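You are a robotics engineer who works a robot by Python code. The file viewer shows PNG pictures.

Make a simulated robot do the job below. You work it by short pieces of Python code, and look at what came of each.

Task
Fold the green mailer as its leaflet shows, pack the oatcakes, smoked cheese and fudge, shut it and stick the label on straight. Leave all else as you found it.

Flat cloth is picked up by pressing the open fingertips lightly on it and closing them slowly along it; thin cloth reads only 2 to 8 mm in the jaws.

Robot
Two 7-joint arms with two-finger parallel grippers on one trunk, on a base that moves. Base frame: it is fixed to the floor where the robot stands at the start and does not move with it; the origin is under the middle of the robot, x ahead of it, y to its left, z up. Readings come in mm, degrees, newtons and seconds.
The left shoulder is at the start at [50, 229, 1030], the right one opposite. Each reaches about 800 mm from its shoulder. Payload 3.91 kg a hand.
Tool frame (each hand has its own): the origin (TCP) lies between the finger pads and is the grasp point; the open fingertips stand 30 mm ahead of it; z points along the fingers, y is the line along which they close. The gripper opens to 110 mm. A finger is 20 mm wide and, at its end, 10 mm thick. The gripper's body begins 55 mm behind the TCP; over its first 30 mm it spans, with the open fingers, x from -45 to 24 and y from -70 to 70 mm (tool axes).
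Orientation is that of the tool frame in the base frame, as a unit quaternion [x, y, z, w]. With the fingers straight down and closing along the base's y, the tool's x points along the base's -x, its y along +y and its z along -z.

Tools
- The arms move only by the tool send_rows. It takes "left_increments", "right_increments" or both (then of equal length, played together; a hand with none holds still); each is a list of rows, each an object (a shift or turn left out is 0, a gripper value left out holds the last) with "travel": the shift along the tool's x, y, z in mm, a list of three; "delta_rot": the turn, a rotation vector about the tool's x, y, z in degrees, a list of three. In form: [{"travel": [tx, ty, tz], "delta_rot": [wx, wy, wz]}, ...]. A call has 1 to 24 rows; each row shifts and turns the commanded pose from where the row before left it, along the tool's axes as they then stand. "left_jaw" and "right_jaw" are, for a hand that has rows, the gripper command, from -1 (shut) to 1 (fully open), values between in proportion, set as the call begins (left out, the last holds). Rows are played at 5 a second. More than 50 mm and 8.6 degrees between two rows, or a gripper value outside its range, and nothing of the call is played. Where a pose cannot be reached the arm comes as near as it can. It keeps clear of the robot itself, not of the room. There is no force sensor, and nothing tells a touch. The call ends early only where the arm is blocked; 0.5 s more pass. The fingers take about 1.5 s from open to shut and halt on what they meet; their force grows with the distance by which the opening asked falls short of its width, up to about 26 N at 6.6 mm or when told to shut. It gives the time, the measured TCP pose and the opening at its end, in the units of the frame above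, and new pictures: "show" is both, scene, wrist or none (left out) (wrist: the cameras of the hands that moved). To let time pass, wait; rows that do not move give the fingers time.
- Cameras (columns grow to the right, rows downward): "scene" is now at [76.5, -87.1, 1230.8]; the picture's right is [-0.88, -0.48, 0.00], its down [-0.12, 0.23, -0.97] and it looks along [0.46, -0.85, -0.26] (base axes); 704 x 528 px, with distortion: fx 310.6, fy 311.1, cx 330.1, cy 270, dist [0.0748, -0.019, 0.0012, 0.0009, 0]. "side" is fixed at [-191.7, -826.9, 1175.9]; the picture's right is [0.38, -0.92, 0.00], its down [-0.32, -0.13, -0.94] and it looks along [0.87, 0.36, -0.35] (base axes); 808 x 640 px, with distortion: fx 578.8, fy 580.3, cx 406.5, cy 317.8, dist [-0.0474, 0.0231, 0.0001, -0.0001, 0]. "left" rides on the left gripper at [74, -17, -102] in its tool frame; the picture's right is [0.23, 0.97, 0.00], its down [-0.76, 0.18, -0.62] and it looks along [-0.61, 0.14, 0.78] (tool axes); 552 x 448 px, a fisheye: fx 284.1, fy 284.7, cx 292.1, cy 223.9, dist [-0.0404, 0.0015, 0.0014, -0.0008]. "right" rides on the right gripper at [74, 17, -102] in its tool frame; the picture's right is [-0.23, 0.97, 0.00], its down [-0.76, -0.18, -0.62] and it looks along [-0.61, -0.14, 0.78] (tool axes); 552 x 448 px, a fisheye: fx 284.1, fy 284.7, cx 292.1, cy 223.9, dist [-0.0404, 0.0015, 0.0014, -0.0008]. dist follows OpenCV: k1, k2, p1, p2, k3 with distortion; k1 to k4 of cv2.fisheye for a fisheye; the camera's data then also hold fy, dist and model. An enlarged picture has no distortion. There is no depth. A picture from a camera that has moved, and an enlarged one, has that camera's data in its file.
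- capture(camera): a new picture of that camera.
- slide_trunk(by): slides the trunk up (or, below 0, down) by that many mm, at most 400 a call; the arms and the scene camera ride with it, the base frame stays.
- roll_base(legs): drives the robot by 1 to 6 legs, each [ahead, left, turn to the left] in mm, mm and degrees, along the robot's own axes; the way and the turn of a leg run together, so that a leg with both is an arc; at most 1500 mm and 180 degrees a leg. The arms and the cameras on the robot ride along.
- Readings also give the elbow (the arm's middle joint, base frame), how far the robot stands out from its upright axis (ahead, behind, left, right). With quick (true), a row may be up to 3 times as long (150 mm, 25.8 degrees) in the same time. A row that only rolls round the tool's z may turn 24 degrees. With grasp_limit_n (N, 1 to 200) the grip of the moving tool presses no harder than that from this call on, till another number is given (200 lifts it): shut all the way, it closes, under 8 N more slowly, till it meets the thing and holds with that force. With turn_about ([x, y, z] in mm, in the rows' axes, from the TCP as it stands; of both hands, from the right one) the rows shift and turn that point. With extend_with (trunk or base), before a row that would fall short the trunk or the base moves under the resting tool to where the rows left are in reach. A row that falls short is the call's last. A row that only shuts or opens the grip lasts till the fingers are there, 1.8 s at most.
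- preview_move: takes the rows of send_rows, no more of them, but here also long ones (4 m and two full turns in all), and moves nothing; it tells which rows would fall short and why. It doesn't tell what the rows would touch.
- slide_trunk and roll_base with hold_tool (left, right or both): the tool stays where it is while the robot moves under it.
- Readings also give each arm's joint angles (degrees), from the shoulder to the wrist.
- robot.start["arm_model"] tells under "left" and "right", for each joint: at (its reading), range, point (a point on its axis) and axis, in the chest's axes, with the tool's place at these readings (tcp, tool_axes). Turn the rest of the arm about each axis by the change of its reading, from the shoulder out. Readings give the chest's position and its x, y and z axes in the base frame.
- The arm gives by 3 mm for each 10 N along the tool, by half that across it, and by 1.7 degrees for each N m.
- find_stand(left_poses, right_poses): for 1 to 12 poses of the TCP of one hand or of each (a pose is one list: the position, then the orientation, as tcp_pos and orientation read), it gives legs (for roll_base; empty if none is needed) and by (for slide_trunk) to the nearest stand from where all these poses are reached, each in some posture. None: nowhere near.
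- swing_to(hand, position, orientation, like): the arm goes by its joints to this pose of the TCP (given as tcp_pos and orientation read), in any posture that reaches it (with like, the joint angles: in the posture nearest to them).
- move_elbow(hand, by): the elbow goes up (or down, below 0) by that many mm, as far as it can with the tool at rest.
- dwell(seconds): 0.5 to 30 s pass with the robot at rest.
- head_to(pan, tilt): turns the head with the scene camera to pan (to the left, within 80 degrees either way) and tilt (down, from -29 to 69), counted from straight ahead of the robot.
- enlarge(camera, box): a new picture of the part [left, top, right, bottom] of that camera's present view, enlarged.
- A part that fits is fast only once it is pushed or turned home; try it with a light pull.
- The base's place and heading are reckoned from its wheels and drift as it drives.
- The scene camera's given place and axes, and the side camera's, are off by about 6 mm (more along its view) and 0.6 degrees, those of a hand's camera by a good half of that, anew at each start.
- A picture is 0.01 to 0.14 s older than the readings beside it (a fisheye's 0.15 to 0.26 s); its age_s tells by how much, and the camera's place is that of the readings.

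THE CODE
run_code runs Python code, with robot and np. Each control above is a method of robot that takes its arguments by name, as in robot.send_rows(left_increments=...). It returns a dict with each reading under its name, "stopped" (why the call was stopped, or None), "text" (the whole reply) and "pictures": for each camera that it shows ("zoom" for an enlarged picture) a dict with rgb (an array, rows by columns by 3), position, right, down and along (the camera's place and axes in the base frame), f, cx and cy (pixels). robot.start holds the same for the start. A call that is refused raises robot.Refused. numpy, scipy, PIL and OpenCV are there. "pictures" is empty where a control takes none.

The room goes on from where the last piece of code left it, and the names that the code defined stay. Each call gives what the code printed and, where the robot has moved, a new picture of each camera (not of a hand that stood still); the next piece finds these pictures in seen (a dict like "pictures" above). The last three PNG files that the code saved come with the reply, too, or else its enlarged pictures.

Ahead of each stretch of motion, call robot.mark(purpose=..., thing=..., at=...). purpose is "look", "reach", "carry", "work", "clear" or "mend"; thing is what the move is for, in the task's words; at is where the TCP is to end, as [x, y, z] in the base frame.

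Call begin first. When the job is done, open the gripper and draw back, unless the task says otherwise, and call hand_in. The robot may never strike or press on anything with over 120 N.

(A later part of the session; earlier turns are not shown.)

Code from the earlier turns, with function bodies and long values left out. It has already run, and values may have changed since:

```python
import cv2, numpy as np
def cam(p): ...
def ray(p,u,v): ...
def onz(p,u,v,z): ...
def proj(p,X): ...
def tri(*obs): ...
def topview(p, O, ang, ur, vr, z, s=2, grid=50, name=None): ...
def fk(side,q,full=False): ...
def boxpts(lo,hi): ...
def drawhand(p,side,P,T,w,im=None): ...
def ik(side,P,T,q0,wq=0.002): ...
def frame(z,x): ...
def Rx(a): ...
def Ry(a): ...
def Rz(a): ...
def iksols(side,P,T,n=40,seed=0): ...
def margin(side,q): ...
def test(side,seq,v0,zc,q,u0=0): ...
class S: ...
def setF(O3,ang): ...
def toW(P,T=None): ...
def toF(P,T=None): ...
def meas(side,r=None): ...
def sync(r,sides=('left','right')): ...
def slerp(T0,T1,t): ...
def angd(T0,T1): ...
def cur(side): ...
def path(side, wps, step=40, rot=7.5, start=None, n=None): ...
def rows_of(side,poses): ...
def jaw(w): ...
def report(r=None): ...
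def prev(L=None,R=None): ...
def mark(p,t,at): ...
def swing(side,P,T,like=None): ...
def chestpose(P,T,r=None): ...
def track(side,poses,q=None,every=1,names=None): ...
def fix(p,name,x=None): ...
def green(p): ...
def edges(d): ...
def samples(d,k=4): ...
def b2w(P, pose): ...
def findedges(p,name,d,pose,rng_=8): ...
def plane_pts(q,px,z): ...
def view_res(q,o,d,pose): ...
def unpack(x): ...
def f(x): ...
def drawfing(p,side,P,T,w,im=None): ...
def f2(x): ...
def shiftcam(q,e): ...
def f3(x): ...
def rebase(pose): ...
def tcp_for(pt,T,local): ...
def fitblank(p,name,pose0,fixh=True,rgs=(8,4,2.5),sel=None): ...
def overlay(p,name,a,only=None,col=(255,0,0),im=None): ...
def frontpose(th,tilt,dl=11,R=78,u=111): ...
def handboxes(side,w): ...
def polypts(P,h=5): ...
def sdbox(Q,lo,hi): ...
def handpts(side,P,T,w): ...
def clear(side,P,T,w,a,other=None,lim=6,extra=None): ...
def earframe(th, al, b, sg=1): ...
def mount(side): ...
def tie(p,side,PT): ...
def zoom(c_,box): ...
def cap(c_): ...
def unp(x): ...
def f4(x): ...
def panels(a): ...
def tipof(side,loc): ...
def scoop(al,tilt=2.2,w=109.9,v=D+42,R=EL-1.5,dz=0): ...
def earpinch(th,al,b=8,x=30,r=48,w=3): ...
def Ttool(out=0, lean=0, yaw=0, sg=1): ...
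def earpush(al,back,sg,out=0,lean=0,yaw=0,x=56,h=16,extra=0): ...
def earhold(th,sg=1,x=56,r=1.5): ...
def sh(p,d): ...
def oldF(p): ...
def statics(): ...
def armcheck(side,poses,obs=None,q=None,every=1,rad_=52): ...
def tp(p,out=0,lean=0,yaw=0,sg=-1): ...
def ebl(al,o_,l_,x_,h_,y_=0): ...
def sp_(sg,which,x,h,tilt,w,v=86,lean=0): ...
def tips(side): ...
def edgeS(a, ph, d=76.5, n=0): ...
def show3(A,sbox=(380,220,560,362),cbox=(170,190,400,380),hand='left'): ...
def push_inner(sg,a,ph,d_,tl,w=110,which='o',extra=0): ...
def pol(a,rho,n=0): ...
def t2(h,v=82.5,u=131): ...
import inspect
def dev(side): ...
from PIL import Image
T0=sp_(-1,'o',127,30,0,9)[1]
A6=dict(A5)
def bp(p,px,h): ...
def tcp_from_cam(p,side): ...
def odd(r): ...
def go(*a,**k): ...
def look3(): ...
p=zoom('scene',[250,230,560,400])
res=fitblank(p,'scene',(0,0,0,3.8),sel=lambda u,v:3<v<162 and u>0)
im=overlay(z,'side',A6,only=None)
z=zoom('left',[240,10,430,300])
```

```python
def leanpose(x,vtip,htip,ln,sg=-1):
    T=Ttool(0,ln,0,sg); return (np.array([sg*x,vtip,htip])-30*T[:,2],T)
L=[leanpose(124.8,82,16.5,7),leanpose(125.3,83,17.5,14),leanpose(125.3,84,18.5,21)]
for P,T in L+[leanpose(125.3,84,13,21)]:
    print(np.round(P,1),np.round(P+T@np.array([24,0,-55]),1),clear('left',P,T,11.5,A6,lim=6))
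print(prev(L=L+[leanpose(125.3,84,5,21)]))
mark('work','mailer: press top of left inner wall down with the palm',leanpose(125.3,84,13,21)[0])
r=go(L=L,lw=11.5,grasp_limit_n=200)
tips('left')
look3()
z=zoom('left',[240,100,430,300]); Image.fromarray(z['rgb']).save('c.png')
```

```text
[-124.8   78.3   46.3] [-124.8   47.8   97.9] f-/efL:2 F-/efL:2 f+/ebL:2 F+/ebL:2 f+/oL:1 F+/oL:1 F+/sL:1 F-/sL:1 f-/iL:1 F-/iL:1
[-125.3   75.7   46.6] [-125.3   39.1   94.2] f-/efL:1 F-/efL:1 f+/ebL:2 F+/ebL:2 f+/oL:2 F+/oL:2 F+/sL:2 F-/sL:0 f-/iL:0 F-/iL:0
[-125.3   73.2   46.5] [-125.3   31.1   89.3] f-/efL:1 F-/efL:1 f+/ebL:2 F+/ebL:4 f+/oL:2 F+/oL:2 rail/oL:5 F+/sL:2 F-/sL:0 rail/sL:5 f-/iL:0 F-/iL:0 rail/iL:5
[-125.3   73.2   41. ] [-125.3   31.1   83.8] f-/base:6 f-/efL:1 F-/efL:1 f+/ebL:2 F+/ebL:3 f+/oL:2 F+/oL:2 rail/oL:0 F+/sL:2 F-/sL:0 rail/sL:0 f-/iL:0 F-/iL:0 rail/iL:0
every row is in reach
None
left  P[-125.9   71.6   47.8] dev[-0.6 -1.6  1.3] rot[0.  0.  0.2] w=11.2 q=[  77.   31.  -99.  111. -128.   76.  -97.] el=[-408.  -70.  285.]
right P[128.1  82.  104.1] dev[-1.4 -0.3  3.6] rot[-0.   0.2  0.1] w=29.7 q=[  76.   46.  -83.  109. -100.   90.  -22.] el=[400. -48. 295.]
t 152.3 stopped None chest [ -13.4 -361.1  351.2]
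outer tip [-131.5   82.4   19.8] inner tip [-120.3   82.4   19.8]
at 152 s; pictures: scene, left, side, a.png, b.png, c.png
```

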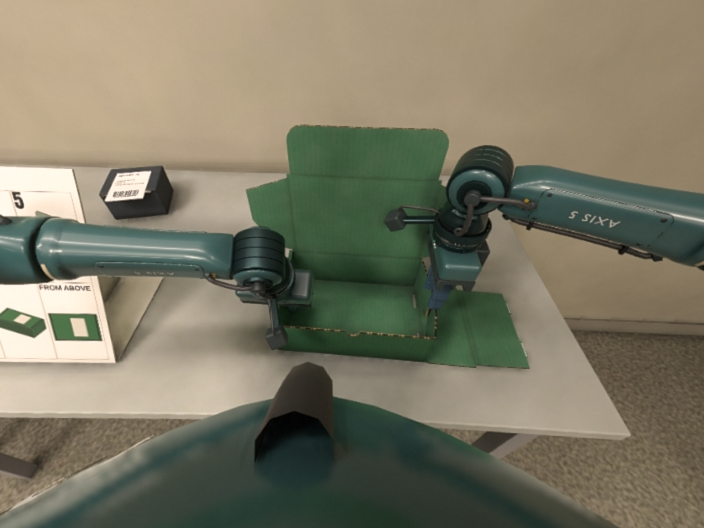

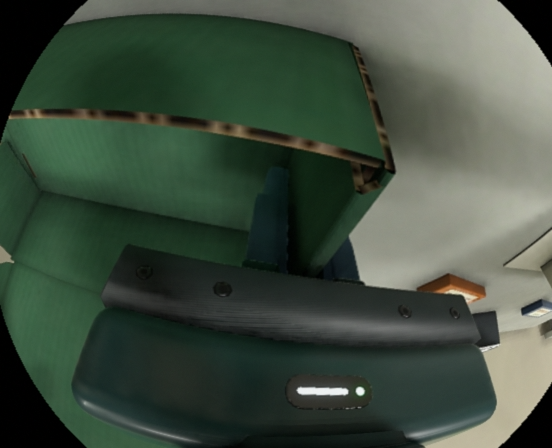

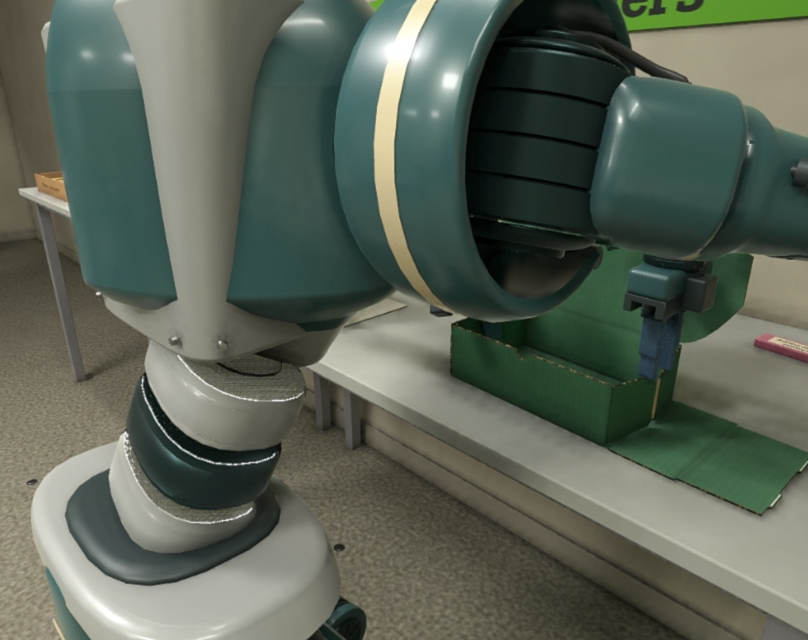

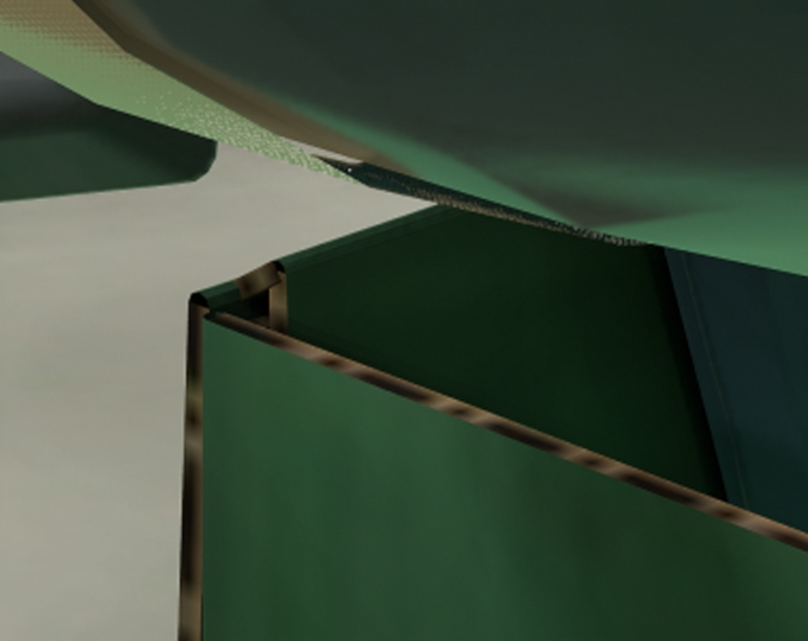

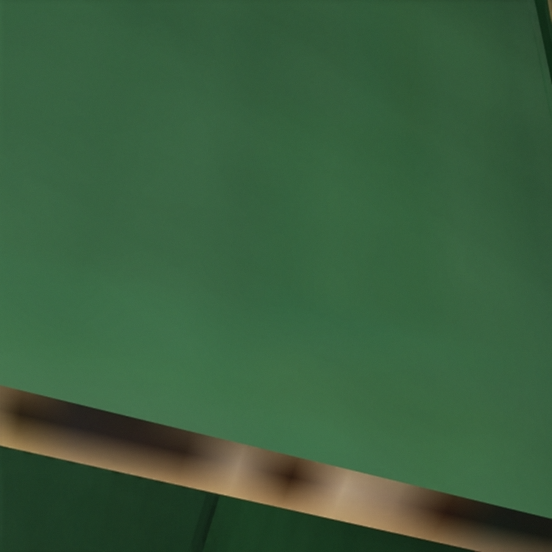

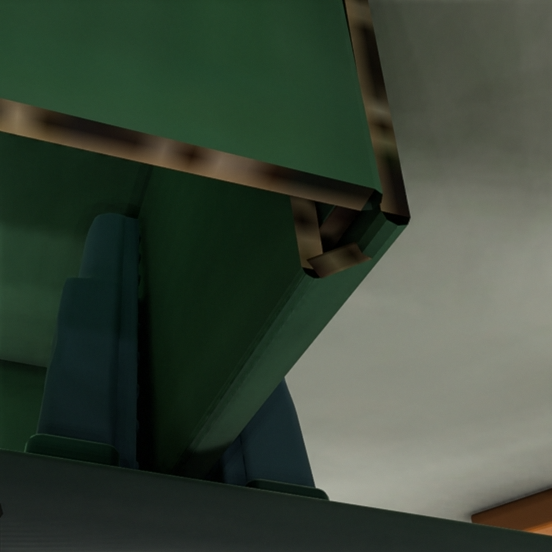

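```python
r=go(L=[leanpose(125.3,84,h,21) for h in (14,10,7,7)])
tips('left')
def look4():
    z=zoom('side',[440,305,490,345]); Image.fromarray(z['rgb']).save('a.png')
    z=zoom('left',[240,100,430,300]); Image.fromarray(z['rgb']).save('c.png')
look4()
```

```text
left  P[-124.2   71.3   42.1] dev[ 1.1 -2.   7.1] rot[-0.2  0.1  0.2] w=12.1 q=[  76.   30. -100.  111. -128.   76.  -97.] el=[-408.  -71.  284.]
right P[128.6  81.9 103.9] dev[-0.9 -0.4  3.4] rot[ 0.2  0.  -0.2] w=29.4 q=[  76.   46.  -83.  109. -100.   90.  -22.] el=[400. -48. 295.]
t 153.3 stopped None chest [ -12.9 -361.5  349.7]
outer tip [-130.4   81.9   14.1] inner tip [-118.3   82.    14. ]
at 153 s; pictures: scene, left, side, a.png, c.png
```

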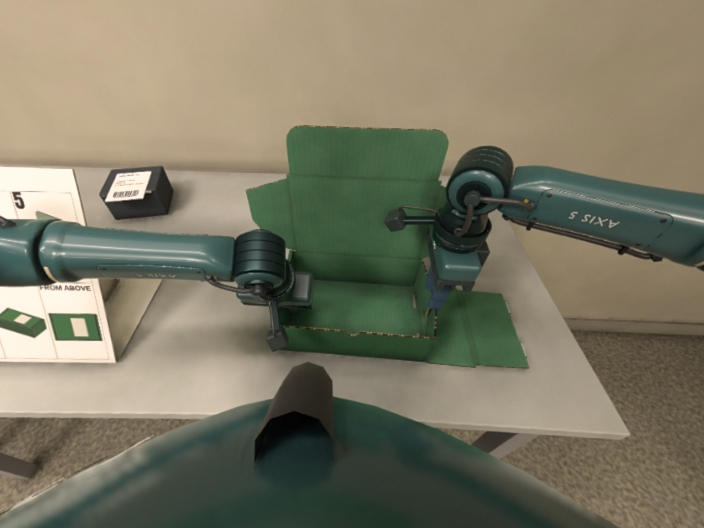

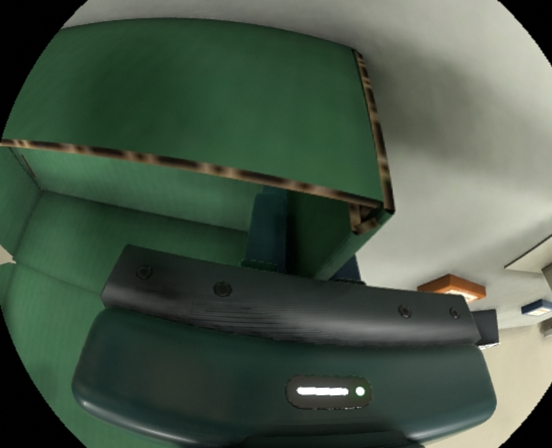

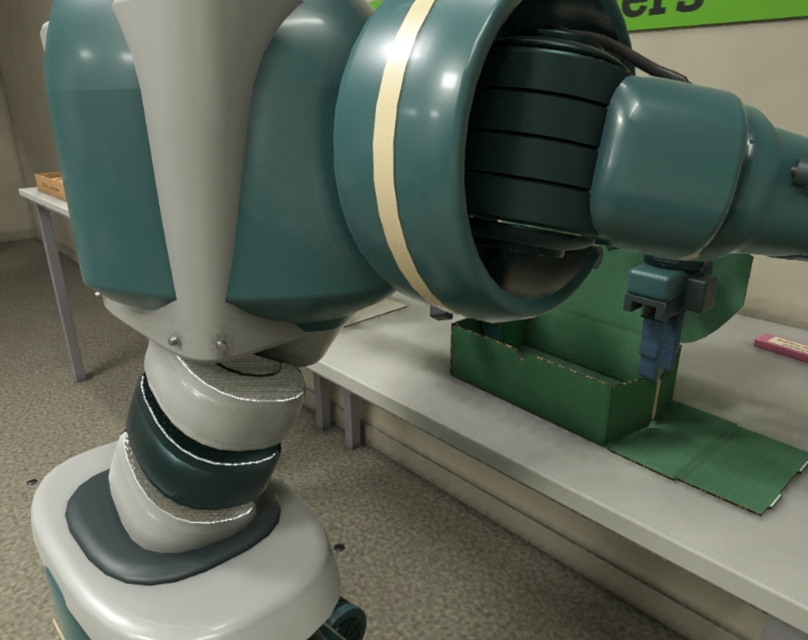

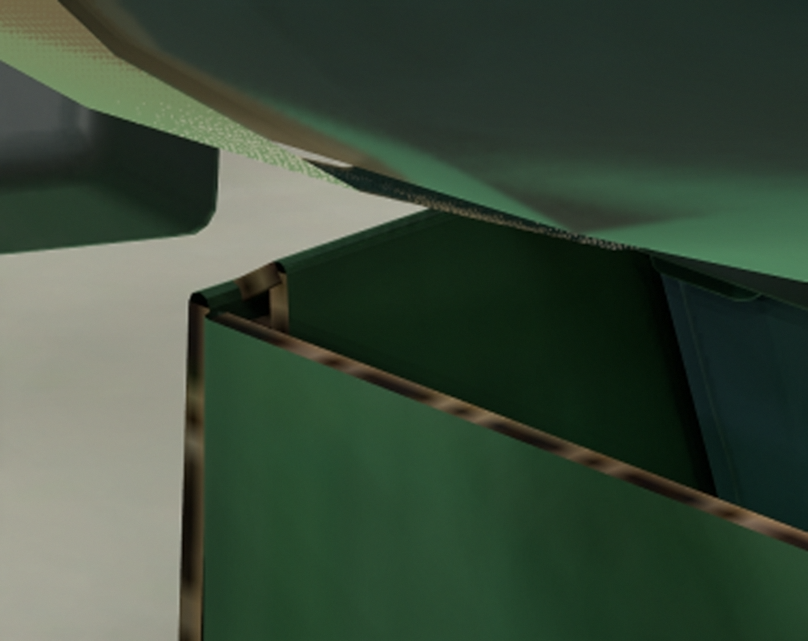

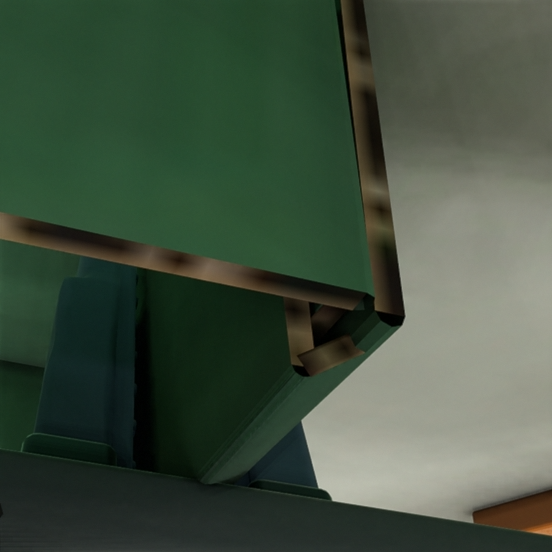

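```python
r=go(L=[leanpose(126,83,14.5,21),leanpose(126,83,15,21)],lw=7.8)
tips('left')
z=zoom('left',[240,100,430,300]); Image.fromarray(z['rgb']).save('b.png')
r=go(L=[leanpose(126,83,h,21) for h in (10,6,4,4)])
tips('left')
look4()
```

```text
left  P[-126.3   72.5   45.3] dev[-0.3  0.3  2.3] rot[-0.7  0.5  0.3] w=9.4 q=[  77.   30. -100.  111. -127.   76.  -97.] el=[-413.  -72.  286.]
right P[128.8  83.  103.4] dev[-0.7  0.7  2.9] rot[-0.2 -0.  -0.1] w=29.3 q=[  76.   46.  -83.  109. -100.   90.  -22.] el=[400. -48. 295.]
t 154.5 stopped None chest [ -13.2 -360.2  350.2]
outer tip [-131.3   82.9   17.2] inner tip [-121.9   83.    17.1]
left  P[-126.4   71.8   41.2] dev[-0.4 -0.4  9.2] rot[-0.5 -0.2 -0.1] w=9.3 q=[  76.   31. -100.  111. -128.   76.  -97.] el=[-410.  -74.  282.]
right P[128.5  82.8 103.6] dev[-1.   0.5  3.1] rot[ 0.1 -0.1 -0.1] w=29.1 q=[  76.   46.  -83.  109. -100.   90.  -22.] el=[400. -48. 295.]
t 155.4 stopped None chest [ -13.4 -361.6  350.3]
outer tip [-130.9   82.3   13.1] inner tip [-121.6   82.3   13.1]
at 155 s; pictures: scene, left, side, b.png, a.png, c.png
```

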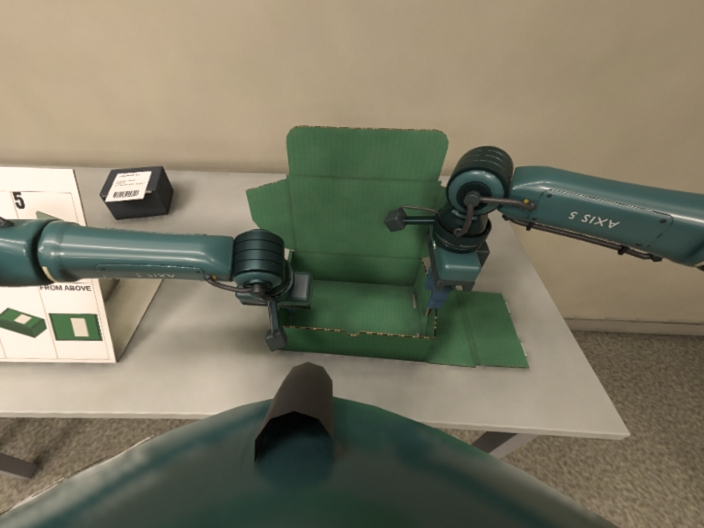

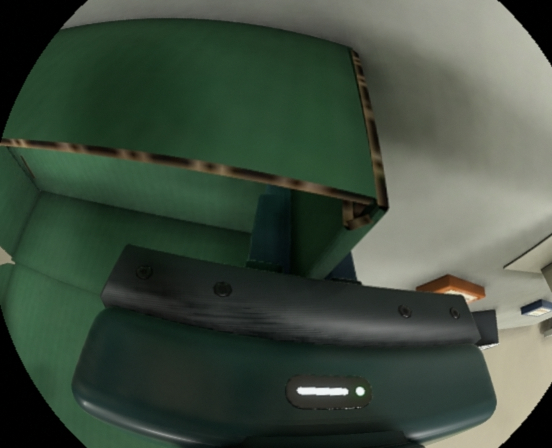

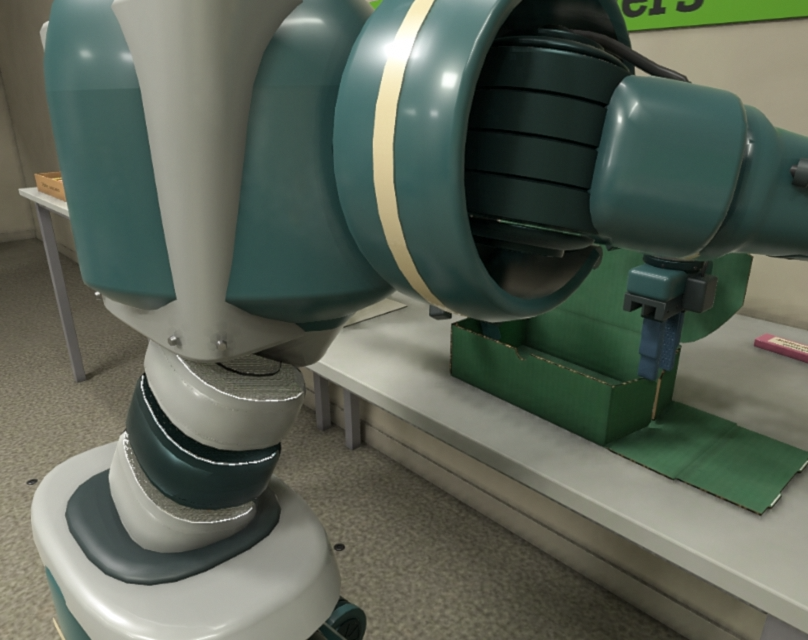

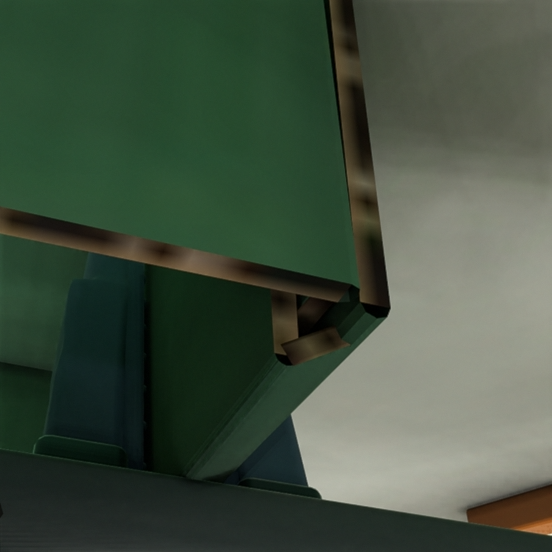

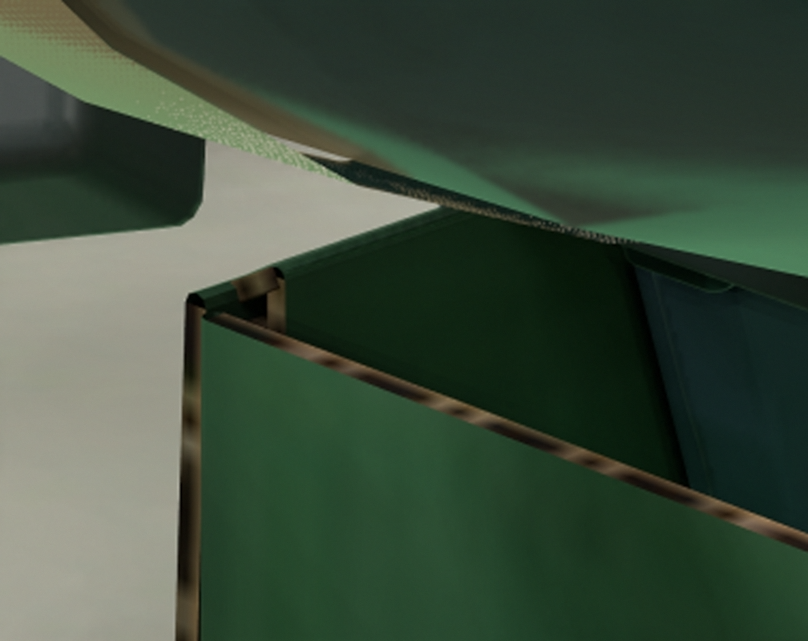

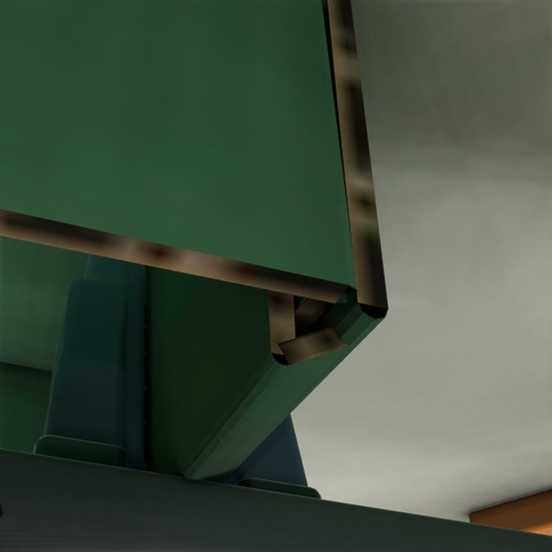

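```python
z=zoom('right',[200,100,380,170]); Image.fromarray(z['rgb']).save('a.png')
z1=zoom('scene',[495,290,545,370]); Image.fromarray(z1['rgb']).save('b.png')
z4=zoom('side',[770,470,808,520]); Image.fromarray(z4['rgb']).save('c.png')
```

```text
at 155 s; pictures: a.png, b.png, c.png
```

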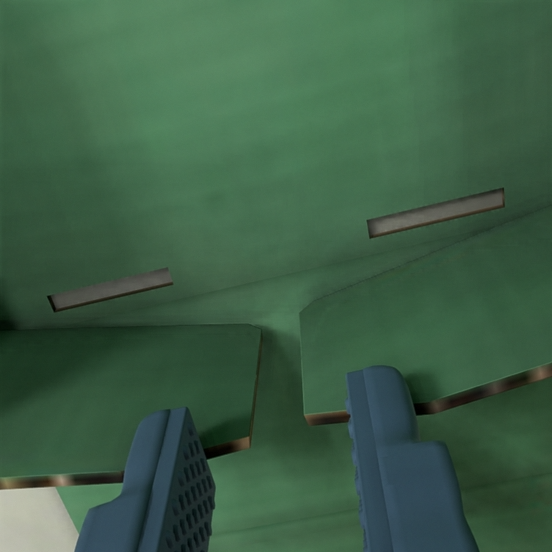

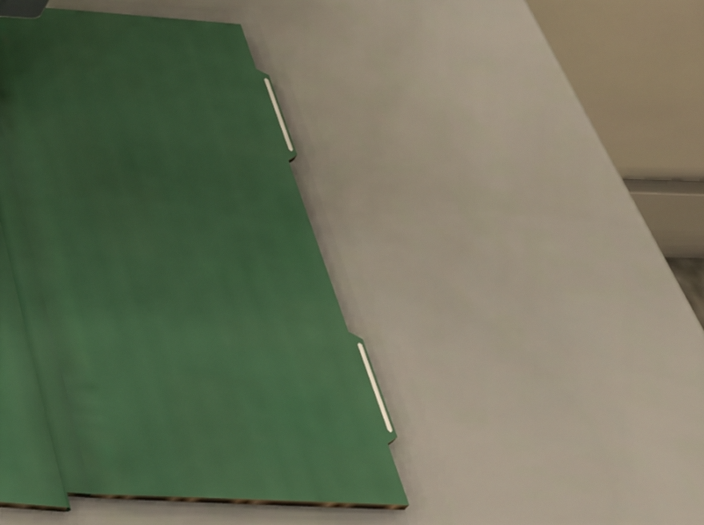

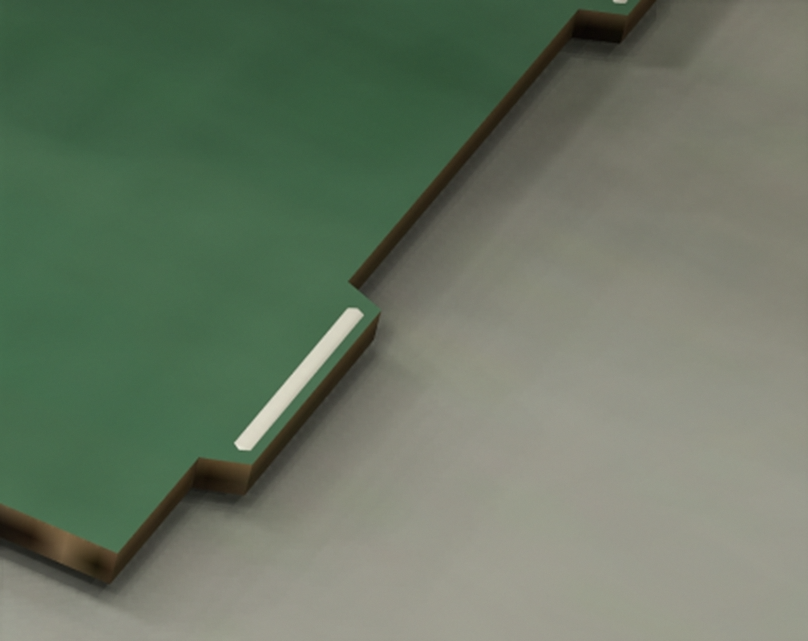

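```python
p=zoom('scene',[250,230,560,400])
res=fitblank(p,'scene',(-3,0,0,3.8),sel=lambda u,v:3<v<162 and u>0)
for px in [(367,221),(504,188),(506,206),(370,238),(47,296),(168,267),(174,284),(54,312),(300,275),(400,248),(200,298)]: print('R',px,bp(z,px,3.8))
for px in [(119,551),(199,458),(252,464),(380,313),(349,283),(244,445),(355,313),(579,10),(626,15)]: print('S',px,bp(z4,px,3.8))
for px in [(241,25),(256,69),(268,74),(296,155),(290,160),(348,332),(362,339),(396,436),(388,443),(408,505),(68,493),(69,508)]: print('C',px,bp(z1,px,3.8))
```

```text
scene 39 [-4.1 -0.   0.3  3.8] 0.4
R (367, 221) [116.3 107.2   3.8]
R (504, 188) [116.3 141.2   3.8]
R (506, 206) [120.7 141.4   3.8]
R (370, 238) [120.6 107.3   3.8]
R (47, 296) [115.7  21.1   3.8]
R (168, 267) [115.7  54.9   3.8]
R (174, 284) [120.4  55.1   3.8]
R (54, 312) [120.2  21.1   3.8]
R (300, 275) [125.7  87.9   3.8]
R (400, 248) [124.8 114.4   3.8]
R (200, 298) [125.6  60.6   3.8]
S (119, 551) [288.4  21.7   3.8]
S (199, 458) [288.8  38.3   3.8]
S (252, 464) [291.8  40.6   3.8]
S (380, 313) [292.4  68.9   3.8]
S (349, 283) [289.5  71.3   3.8]
S (244, 445) [290.6  42.7   3.8]
S (355, 313) [291.1  67.4   3.8]
S (579, 10) [290.4 127.6   3.8]
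S (626, 15) [293.4 129.7   3.8]
C (241, 25) [280.9 160.8   3.8]
C (256, 69) [280.8 144.5   3.8]
C (268, 74) [283.7 142.9   3.8]
C (296, 155) [283.5 114.4   3.8]
C (290, 160) [281.3 112.5   3.8]
C (348, 332) [280.6  57.6   3.8]
C (362, 339) [283.7  55.8   3.8]
C (396, 436) [283.5  27.9   3.8]
C (388, 443) [280.9  25.7   3.8]
C (408, 505) [280.4   8.9   3.8]
C (68, 493) [196.6   5.1   3.8]
C (69, 508) [196.    1.1   3.8]
at 155 s; pictures: 361_zoom.png
```

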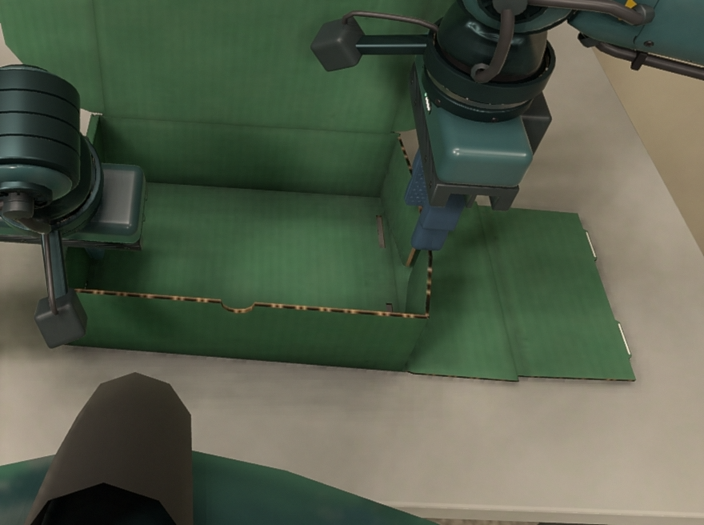

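```python
r=go(L=[leanpose(126,83,4,21),leanpose(126,83,3,21),leanpose(126,83,3,21)],lw=12.5)
tips('left')
look4()
```

```text
left  P[-124.9   72.3   40.5] dev[1.1 0.1 9.5] rot[-0.7 -0.3  0. ] w=12.1 q=[  76.   31. -100.  111. -128.   75.  -98.] el=[-409.  -77.  283.]
right P[128.6  82.8 103.5] dev[-0.9  0.5  3. ] rot[ 0.1 -0.1 -0.1] w=29.1 q=[  76.   46.  -83.  109. -100.   90.  -22.] el=[400. -48. 295.]
t 156.2 stopped None chest [ -13.3 -361.4  350. ]
outer tip [-130.7   82.7   12.3] inner tip [-118.6   82.7   12.4]
at 156 s; pictures: scene, left, side, a.png, c.png
```

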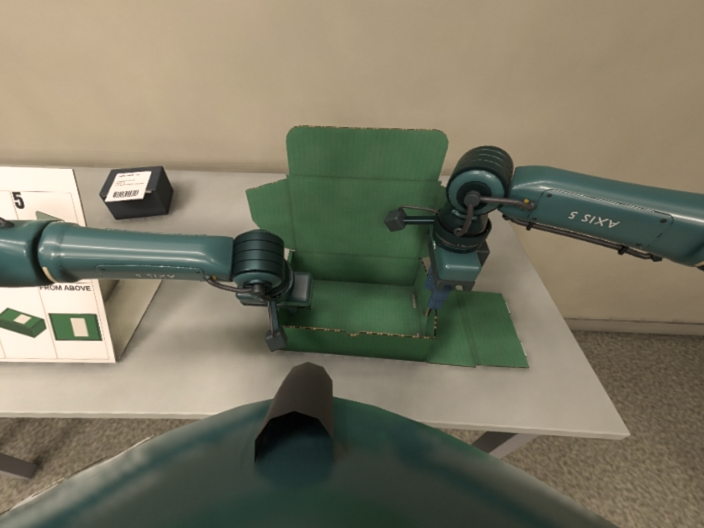

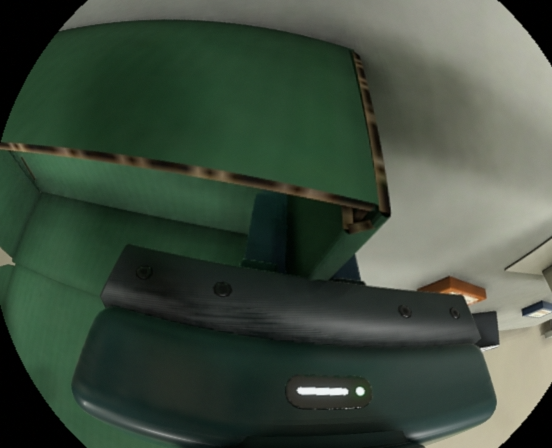

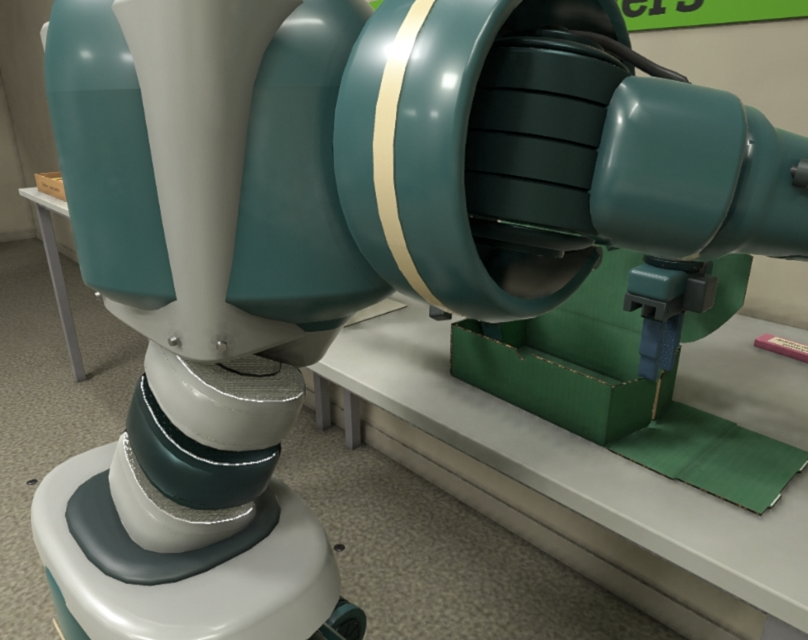

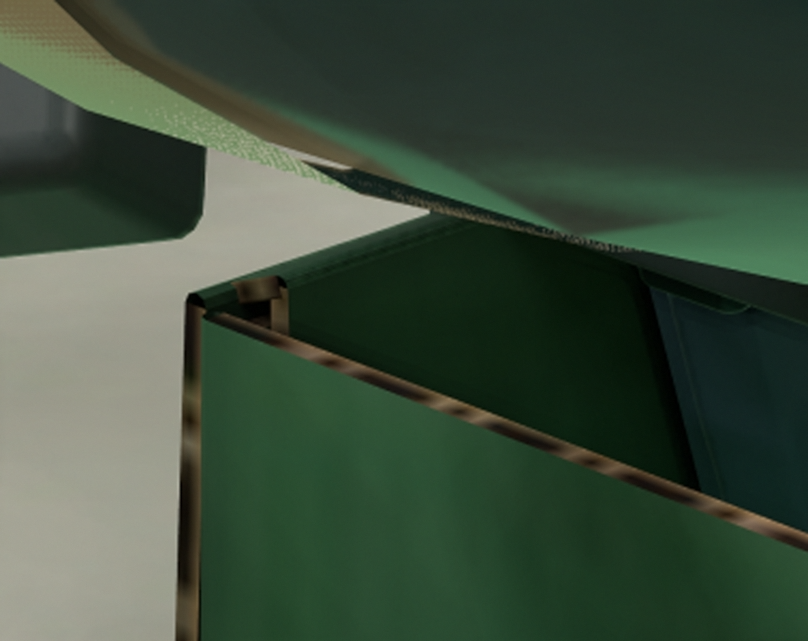

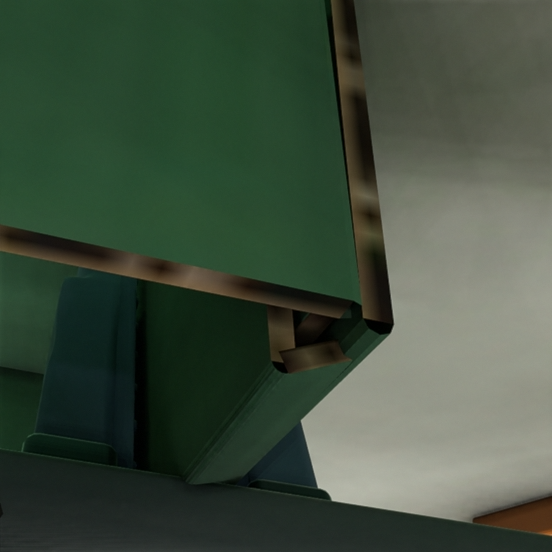

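```python
r=go(L=[leanpose(125.5,83,1,21),leanpose(125.5,83,-1,21),leanpose(125.5,83,-1,21)])
tips('left')
look4()
```

```text
left  P[-125.2   71.6   39.1] dev[ 0.3 -0.6 12.1] rot[-0.9 -0.4 -0.1] w=12.1 q=[  76.   31. -100.  110. -127.   75.  -98.] el=[-411.  -71.  280.]
right P[128.7  82.8 103.5] dev[-0.8  0.5  3. ] rot[ 0.1 -0.1 -0.1] w=29.1 q=[  76.   46.  -83.  109. -100.   90.  -22.] el=[400. -48. 295.]
t 156.9 stopped None chest [ -13.2 -361.8  350.2]
outer tip [-131.    81.9   10.9] inner tip [-118.9   81.9   11. ]
at 157 s; pictures: scene, side, a.png, c.png
```

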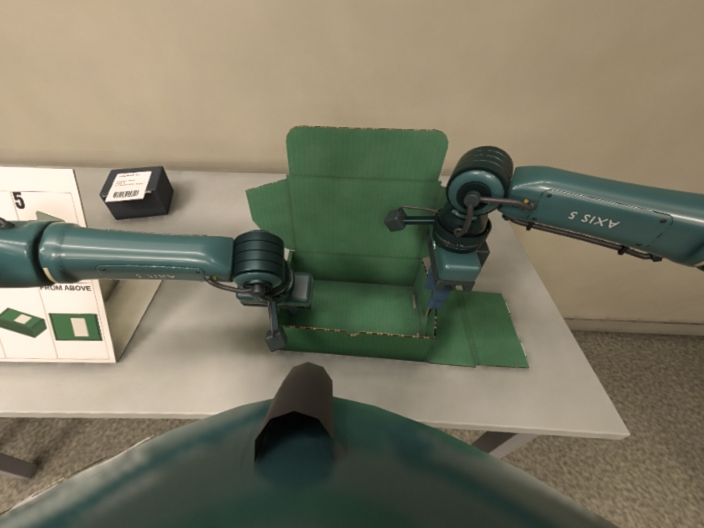

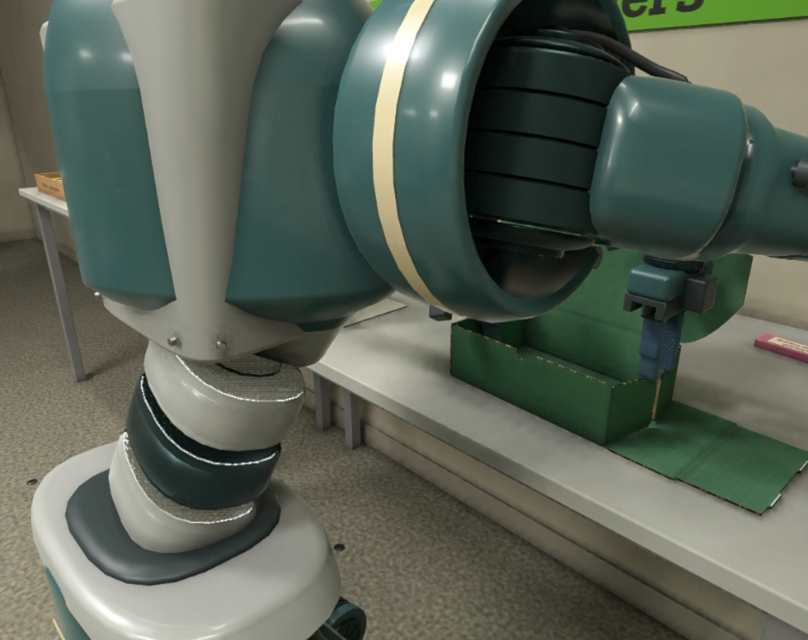

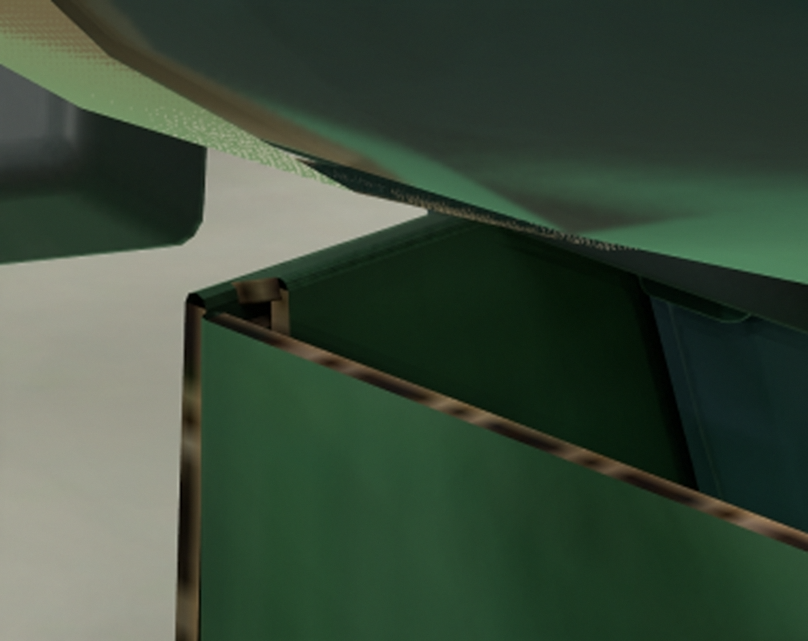

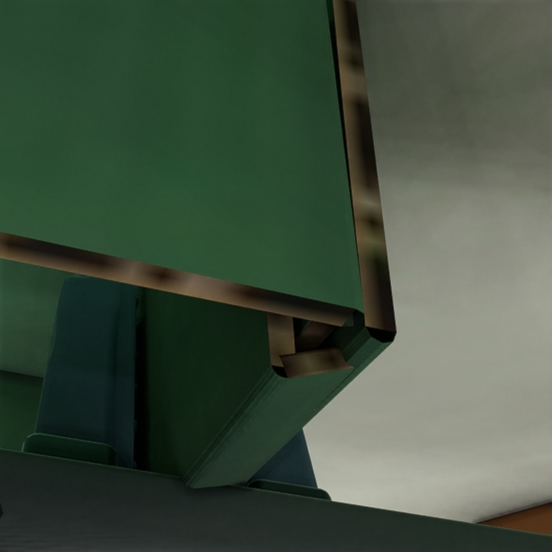

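```python
mark('clear','mailer: release left wall to check the tabs',leanpose(126,83,20,10)[0])
r=go(L=[leanpose(125.7,83,14,20),leanpose(126,83,19,14),leanpose(126,83,21,7),leanpose(126,83,22,0)],lw=22)
tips('left')
z=zoom('side',[440,305,490,345]); Image.fromarray(z['rgb']).save('a.png')
z=zoom('left',[270,60,340,160]); Image.fromarray(z['rgb']).save('b.png')
z=zoom('left',[240,10,430,300]); Image.fromarray(z['rgb']).save('c.png')
```

```text
left  P[-126.    82.4   52.8] dev[-0.  -0.6  0.8] rot[-0.4 -0.4  0. ] w=22.1 q=[  78.   26.  -94.   95. -101.   81. -115.] el=[-388.  -57.  292.]
right P[128.6  82.9 103.3] dev[-0.9  0.6  2.8] rot[ 0.  0. -0.] w=29.1 q=[  76.   46.  -83.  109. -100.   90.  -22.] el=[400. -48. 295.]
t 158.7 stopped None chest [ -14.1 -361.   350.3]
outer tip [-136.9   82.2   22.7] inner tip [-114.8   82.2   22.9]
at 159 s; pictures: scene, left, side, a.png, b.png, c.png
```

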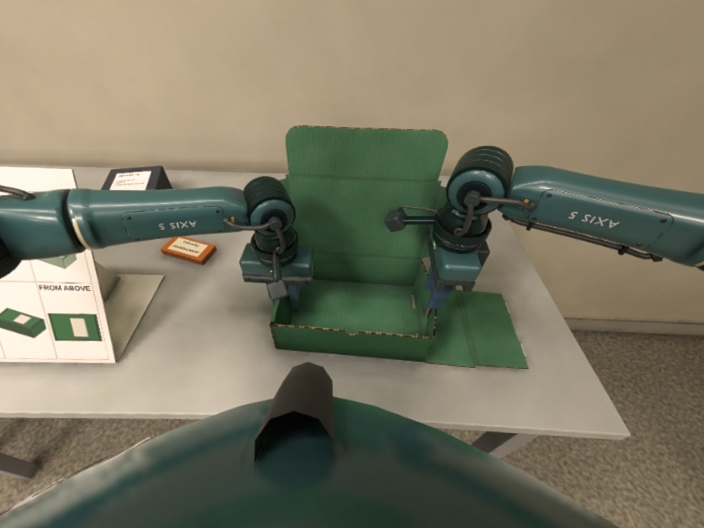

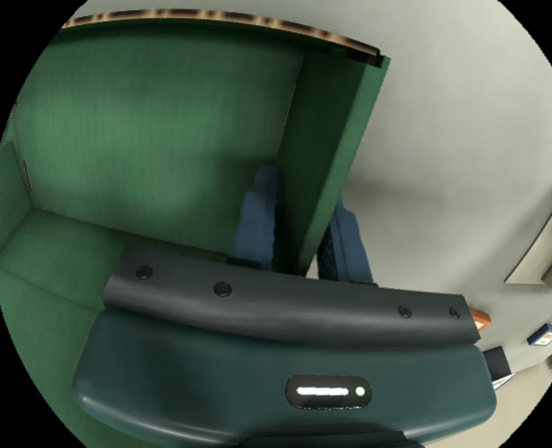

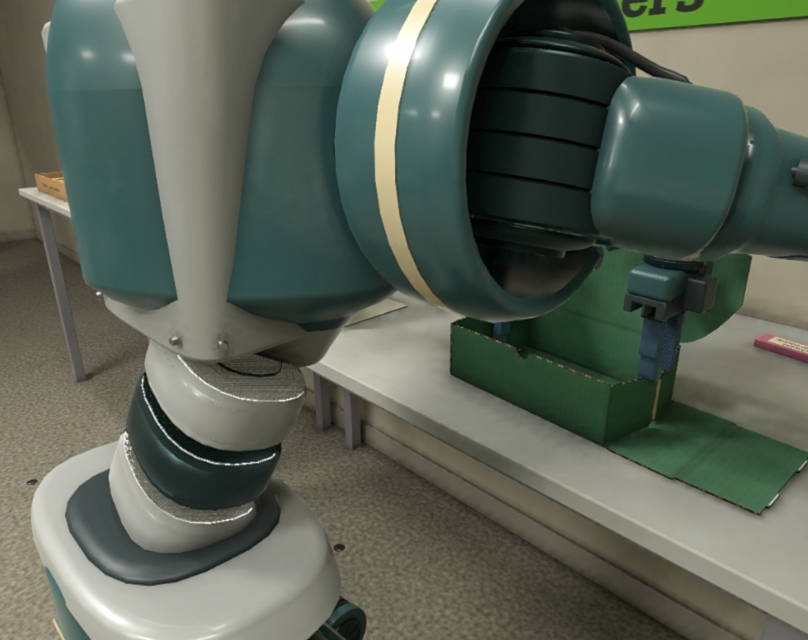

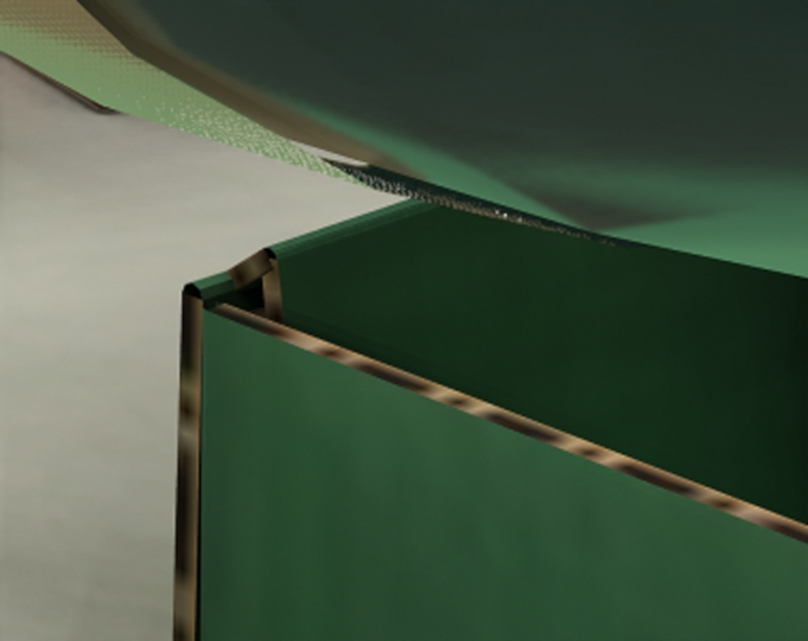

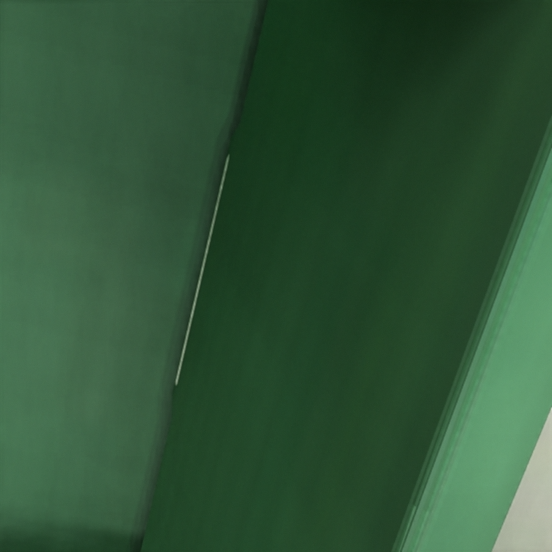

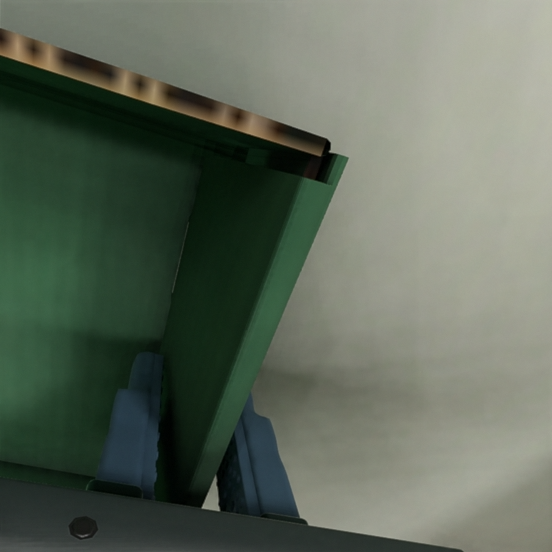

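```python
p=zoom('scene',[250,230,560,400])
res=fitblank(p,'scene',(-4,0,0,3.8),sel=lambda u,v:3<v<162 and u>0)
X=127.0
mark('mend','mailer: press left inner wall out and its top down into the slots',leanpose(X,83,12,21)[0])
r=go(L=[leanpose(X,83,20,7),leanpose(X,83,18.5,14),leanpose(X,83,16.5,21),leanpose(X,83,14,21)],lw=7.8)
tips('left')
r=go(L=[leanpose(X,83,h,21) for h in (9,5)])
r=go(L=[leanpose(X,83,h,21) for h in (2,-2,-5,-5)],lw=11)
tips('left')
look4()
```

```text
scene 39 [-5.8  0.7 -0.1  3.8] 0.35
left  P[-127.4   72.8   47.7] dev[-0.4  0.5  5.7] rot[ 0.3 -0.1 -0.1] w=9.5 q=[  78.   31. -100.  112. -128.   75.  -97.] el=[-414.  -74.  285.]
right P[128.5  83.  103.3] dev[-1.   0.7  2.8] rot[ 0.1 -0.1 -0. ] w=29.5 q=[  76.   46.  -83.  109. -100.   90.  -22.] el=[400. -48. 295.]
t 159.9 stopped None chest [ -14.1 -361.5  350.4]
outer tip [-132.1   83.7   19.7] inner tip [-122.6   83.7   19.8]
left  P[-127.5   72.1   42.7] dev[-0.5 -0.2  9.7] rot[ 0.2  0.  -0.2] w=9.2 q=[  77.   31. -100.  111. -128.   75.  -97.] el=[-410.  -76.  285.]
right P[128.5  82.8 103.2] dev[-1.   0.5  2.7] rot[ 0.1 -0.1 -0. ] w=29.3 q=[  76.   46.  -83.  109. -100.   90.  -22.] el=[400. -48. 295.]
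t 161.0 stopped None chest [ -15.6 -360.9  351. ]
left  P[-128.    71.6   38.4] dev[-1.  -0.6 15.4] rot[-1.  -0.5 -0.1] w=11.4 q=[  76.   31. -100.  110. -127.   74.  -98.] el=[-412.  -74.  281.]
right P[127.7  80.9 103.5] dev[-1.8 -1.4  3. ] rot[ 0.1 -0.1 -0.1] w=29.1 q=[  76.   46.  -83.  109. -100.   90.  -22.] el=[400. -48. 295.]
t 162.7 stopped None chest [ -13.1 -360.1  350.2]
outer tip [-133.4   81.9   10.2] inner tip [-122.    81.8   10.3]
at 163 s; pictures: scene, left, side, a.png, c.png
```

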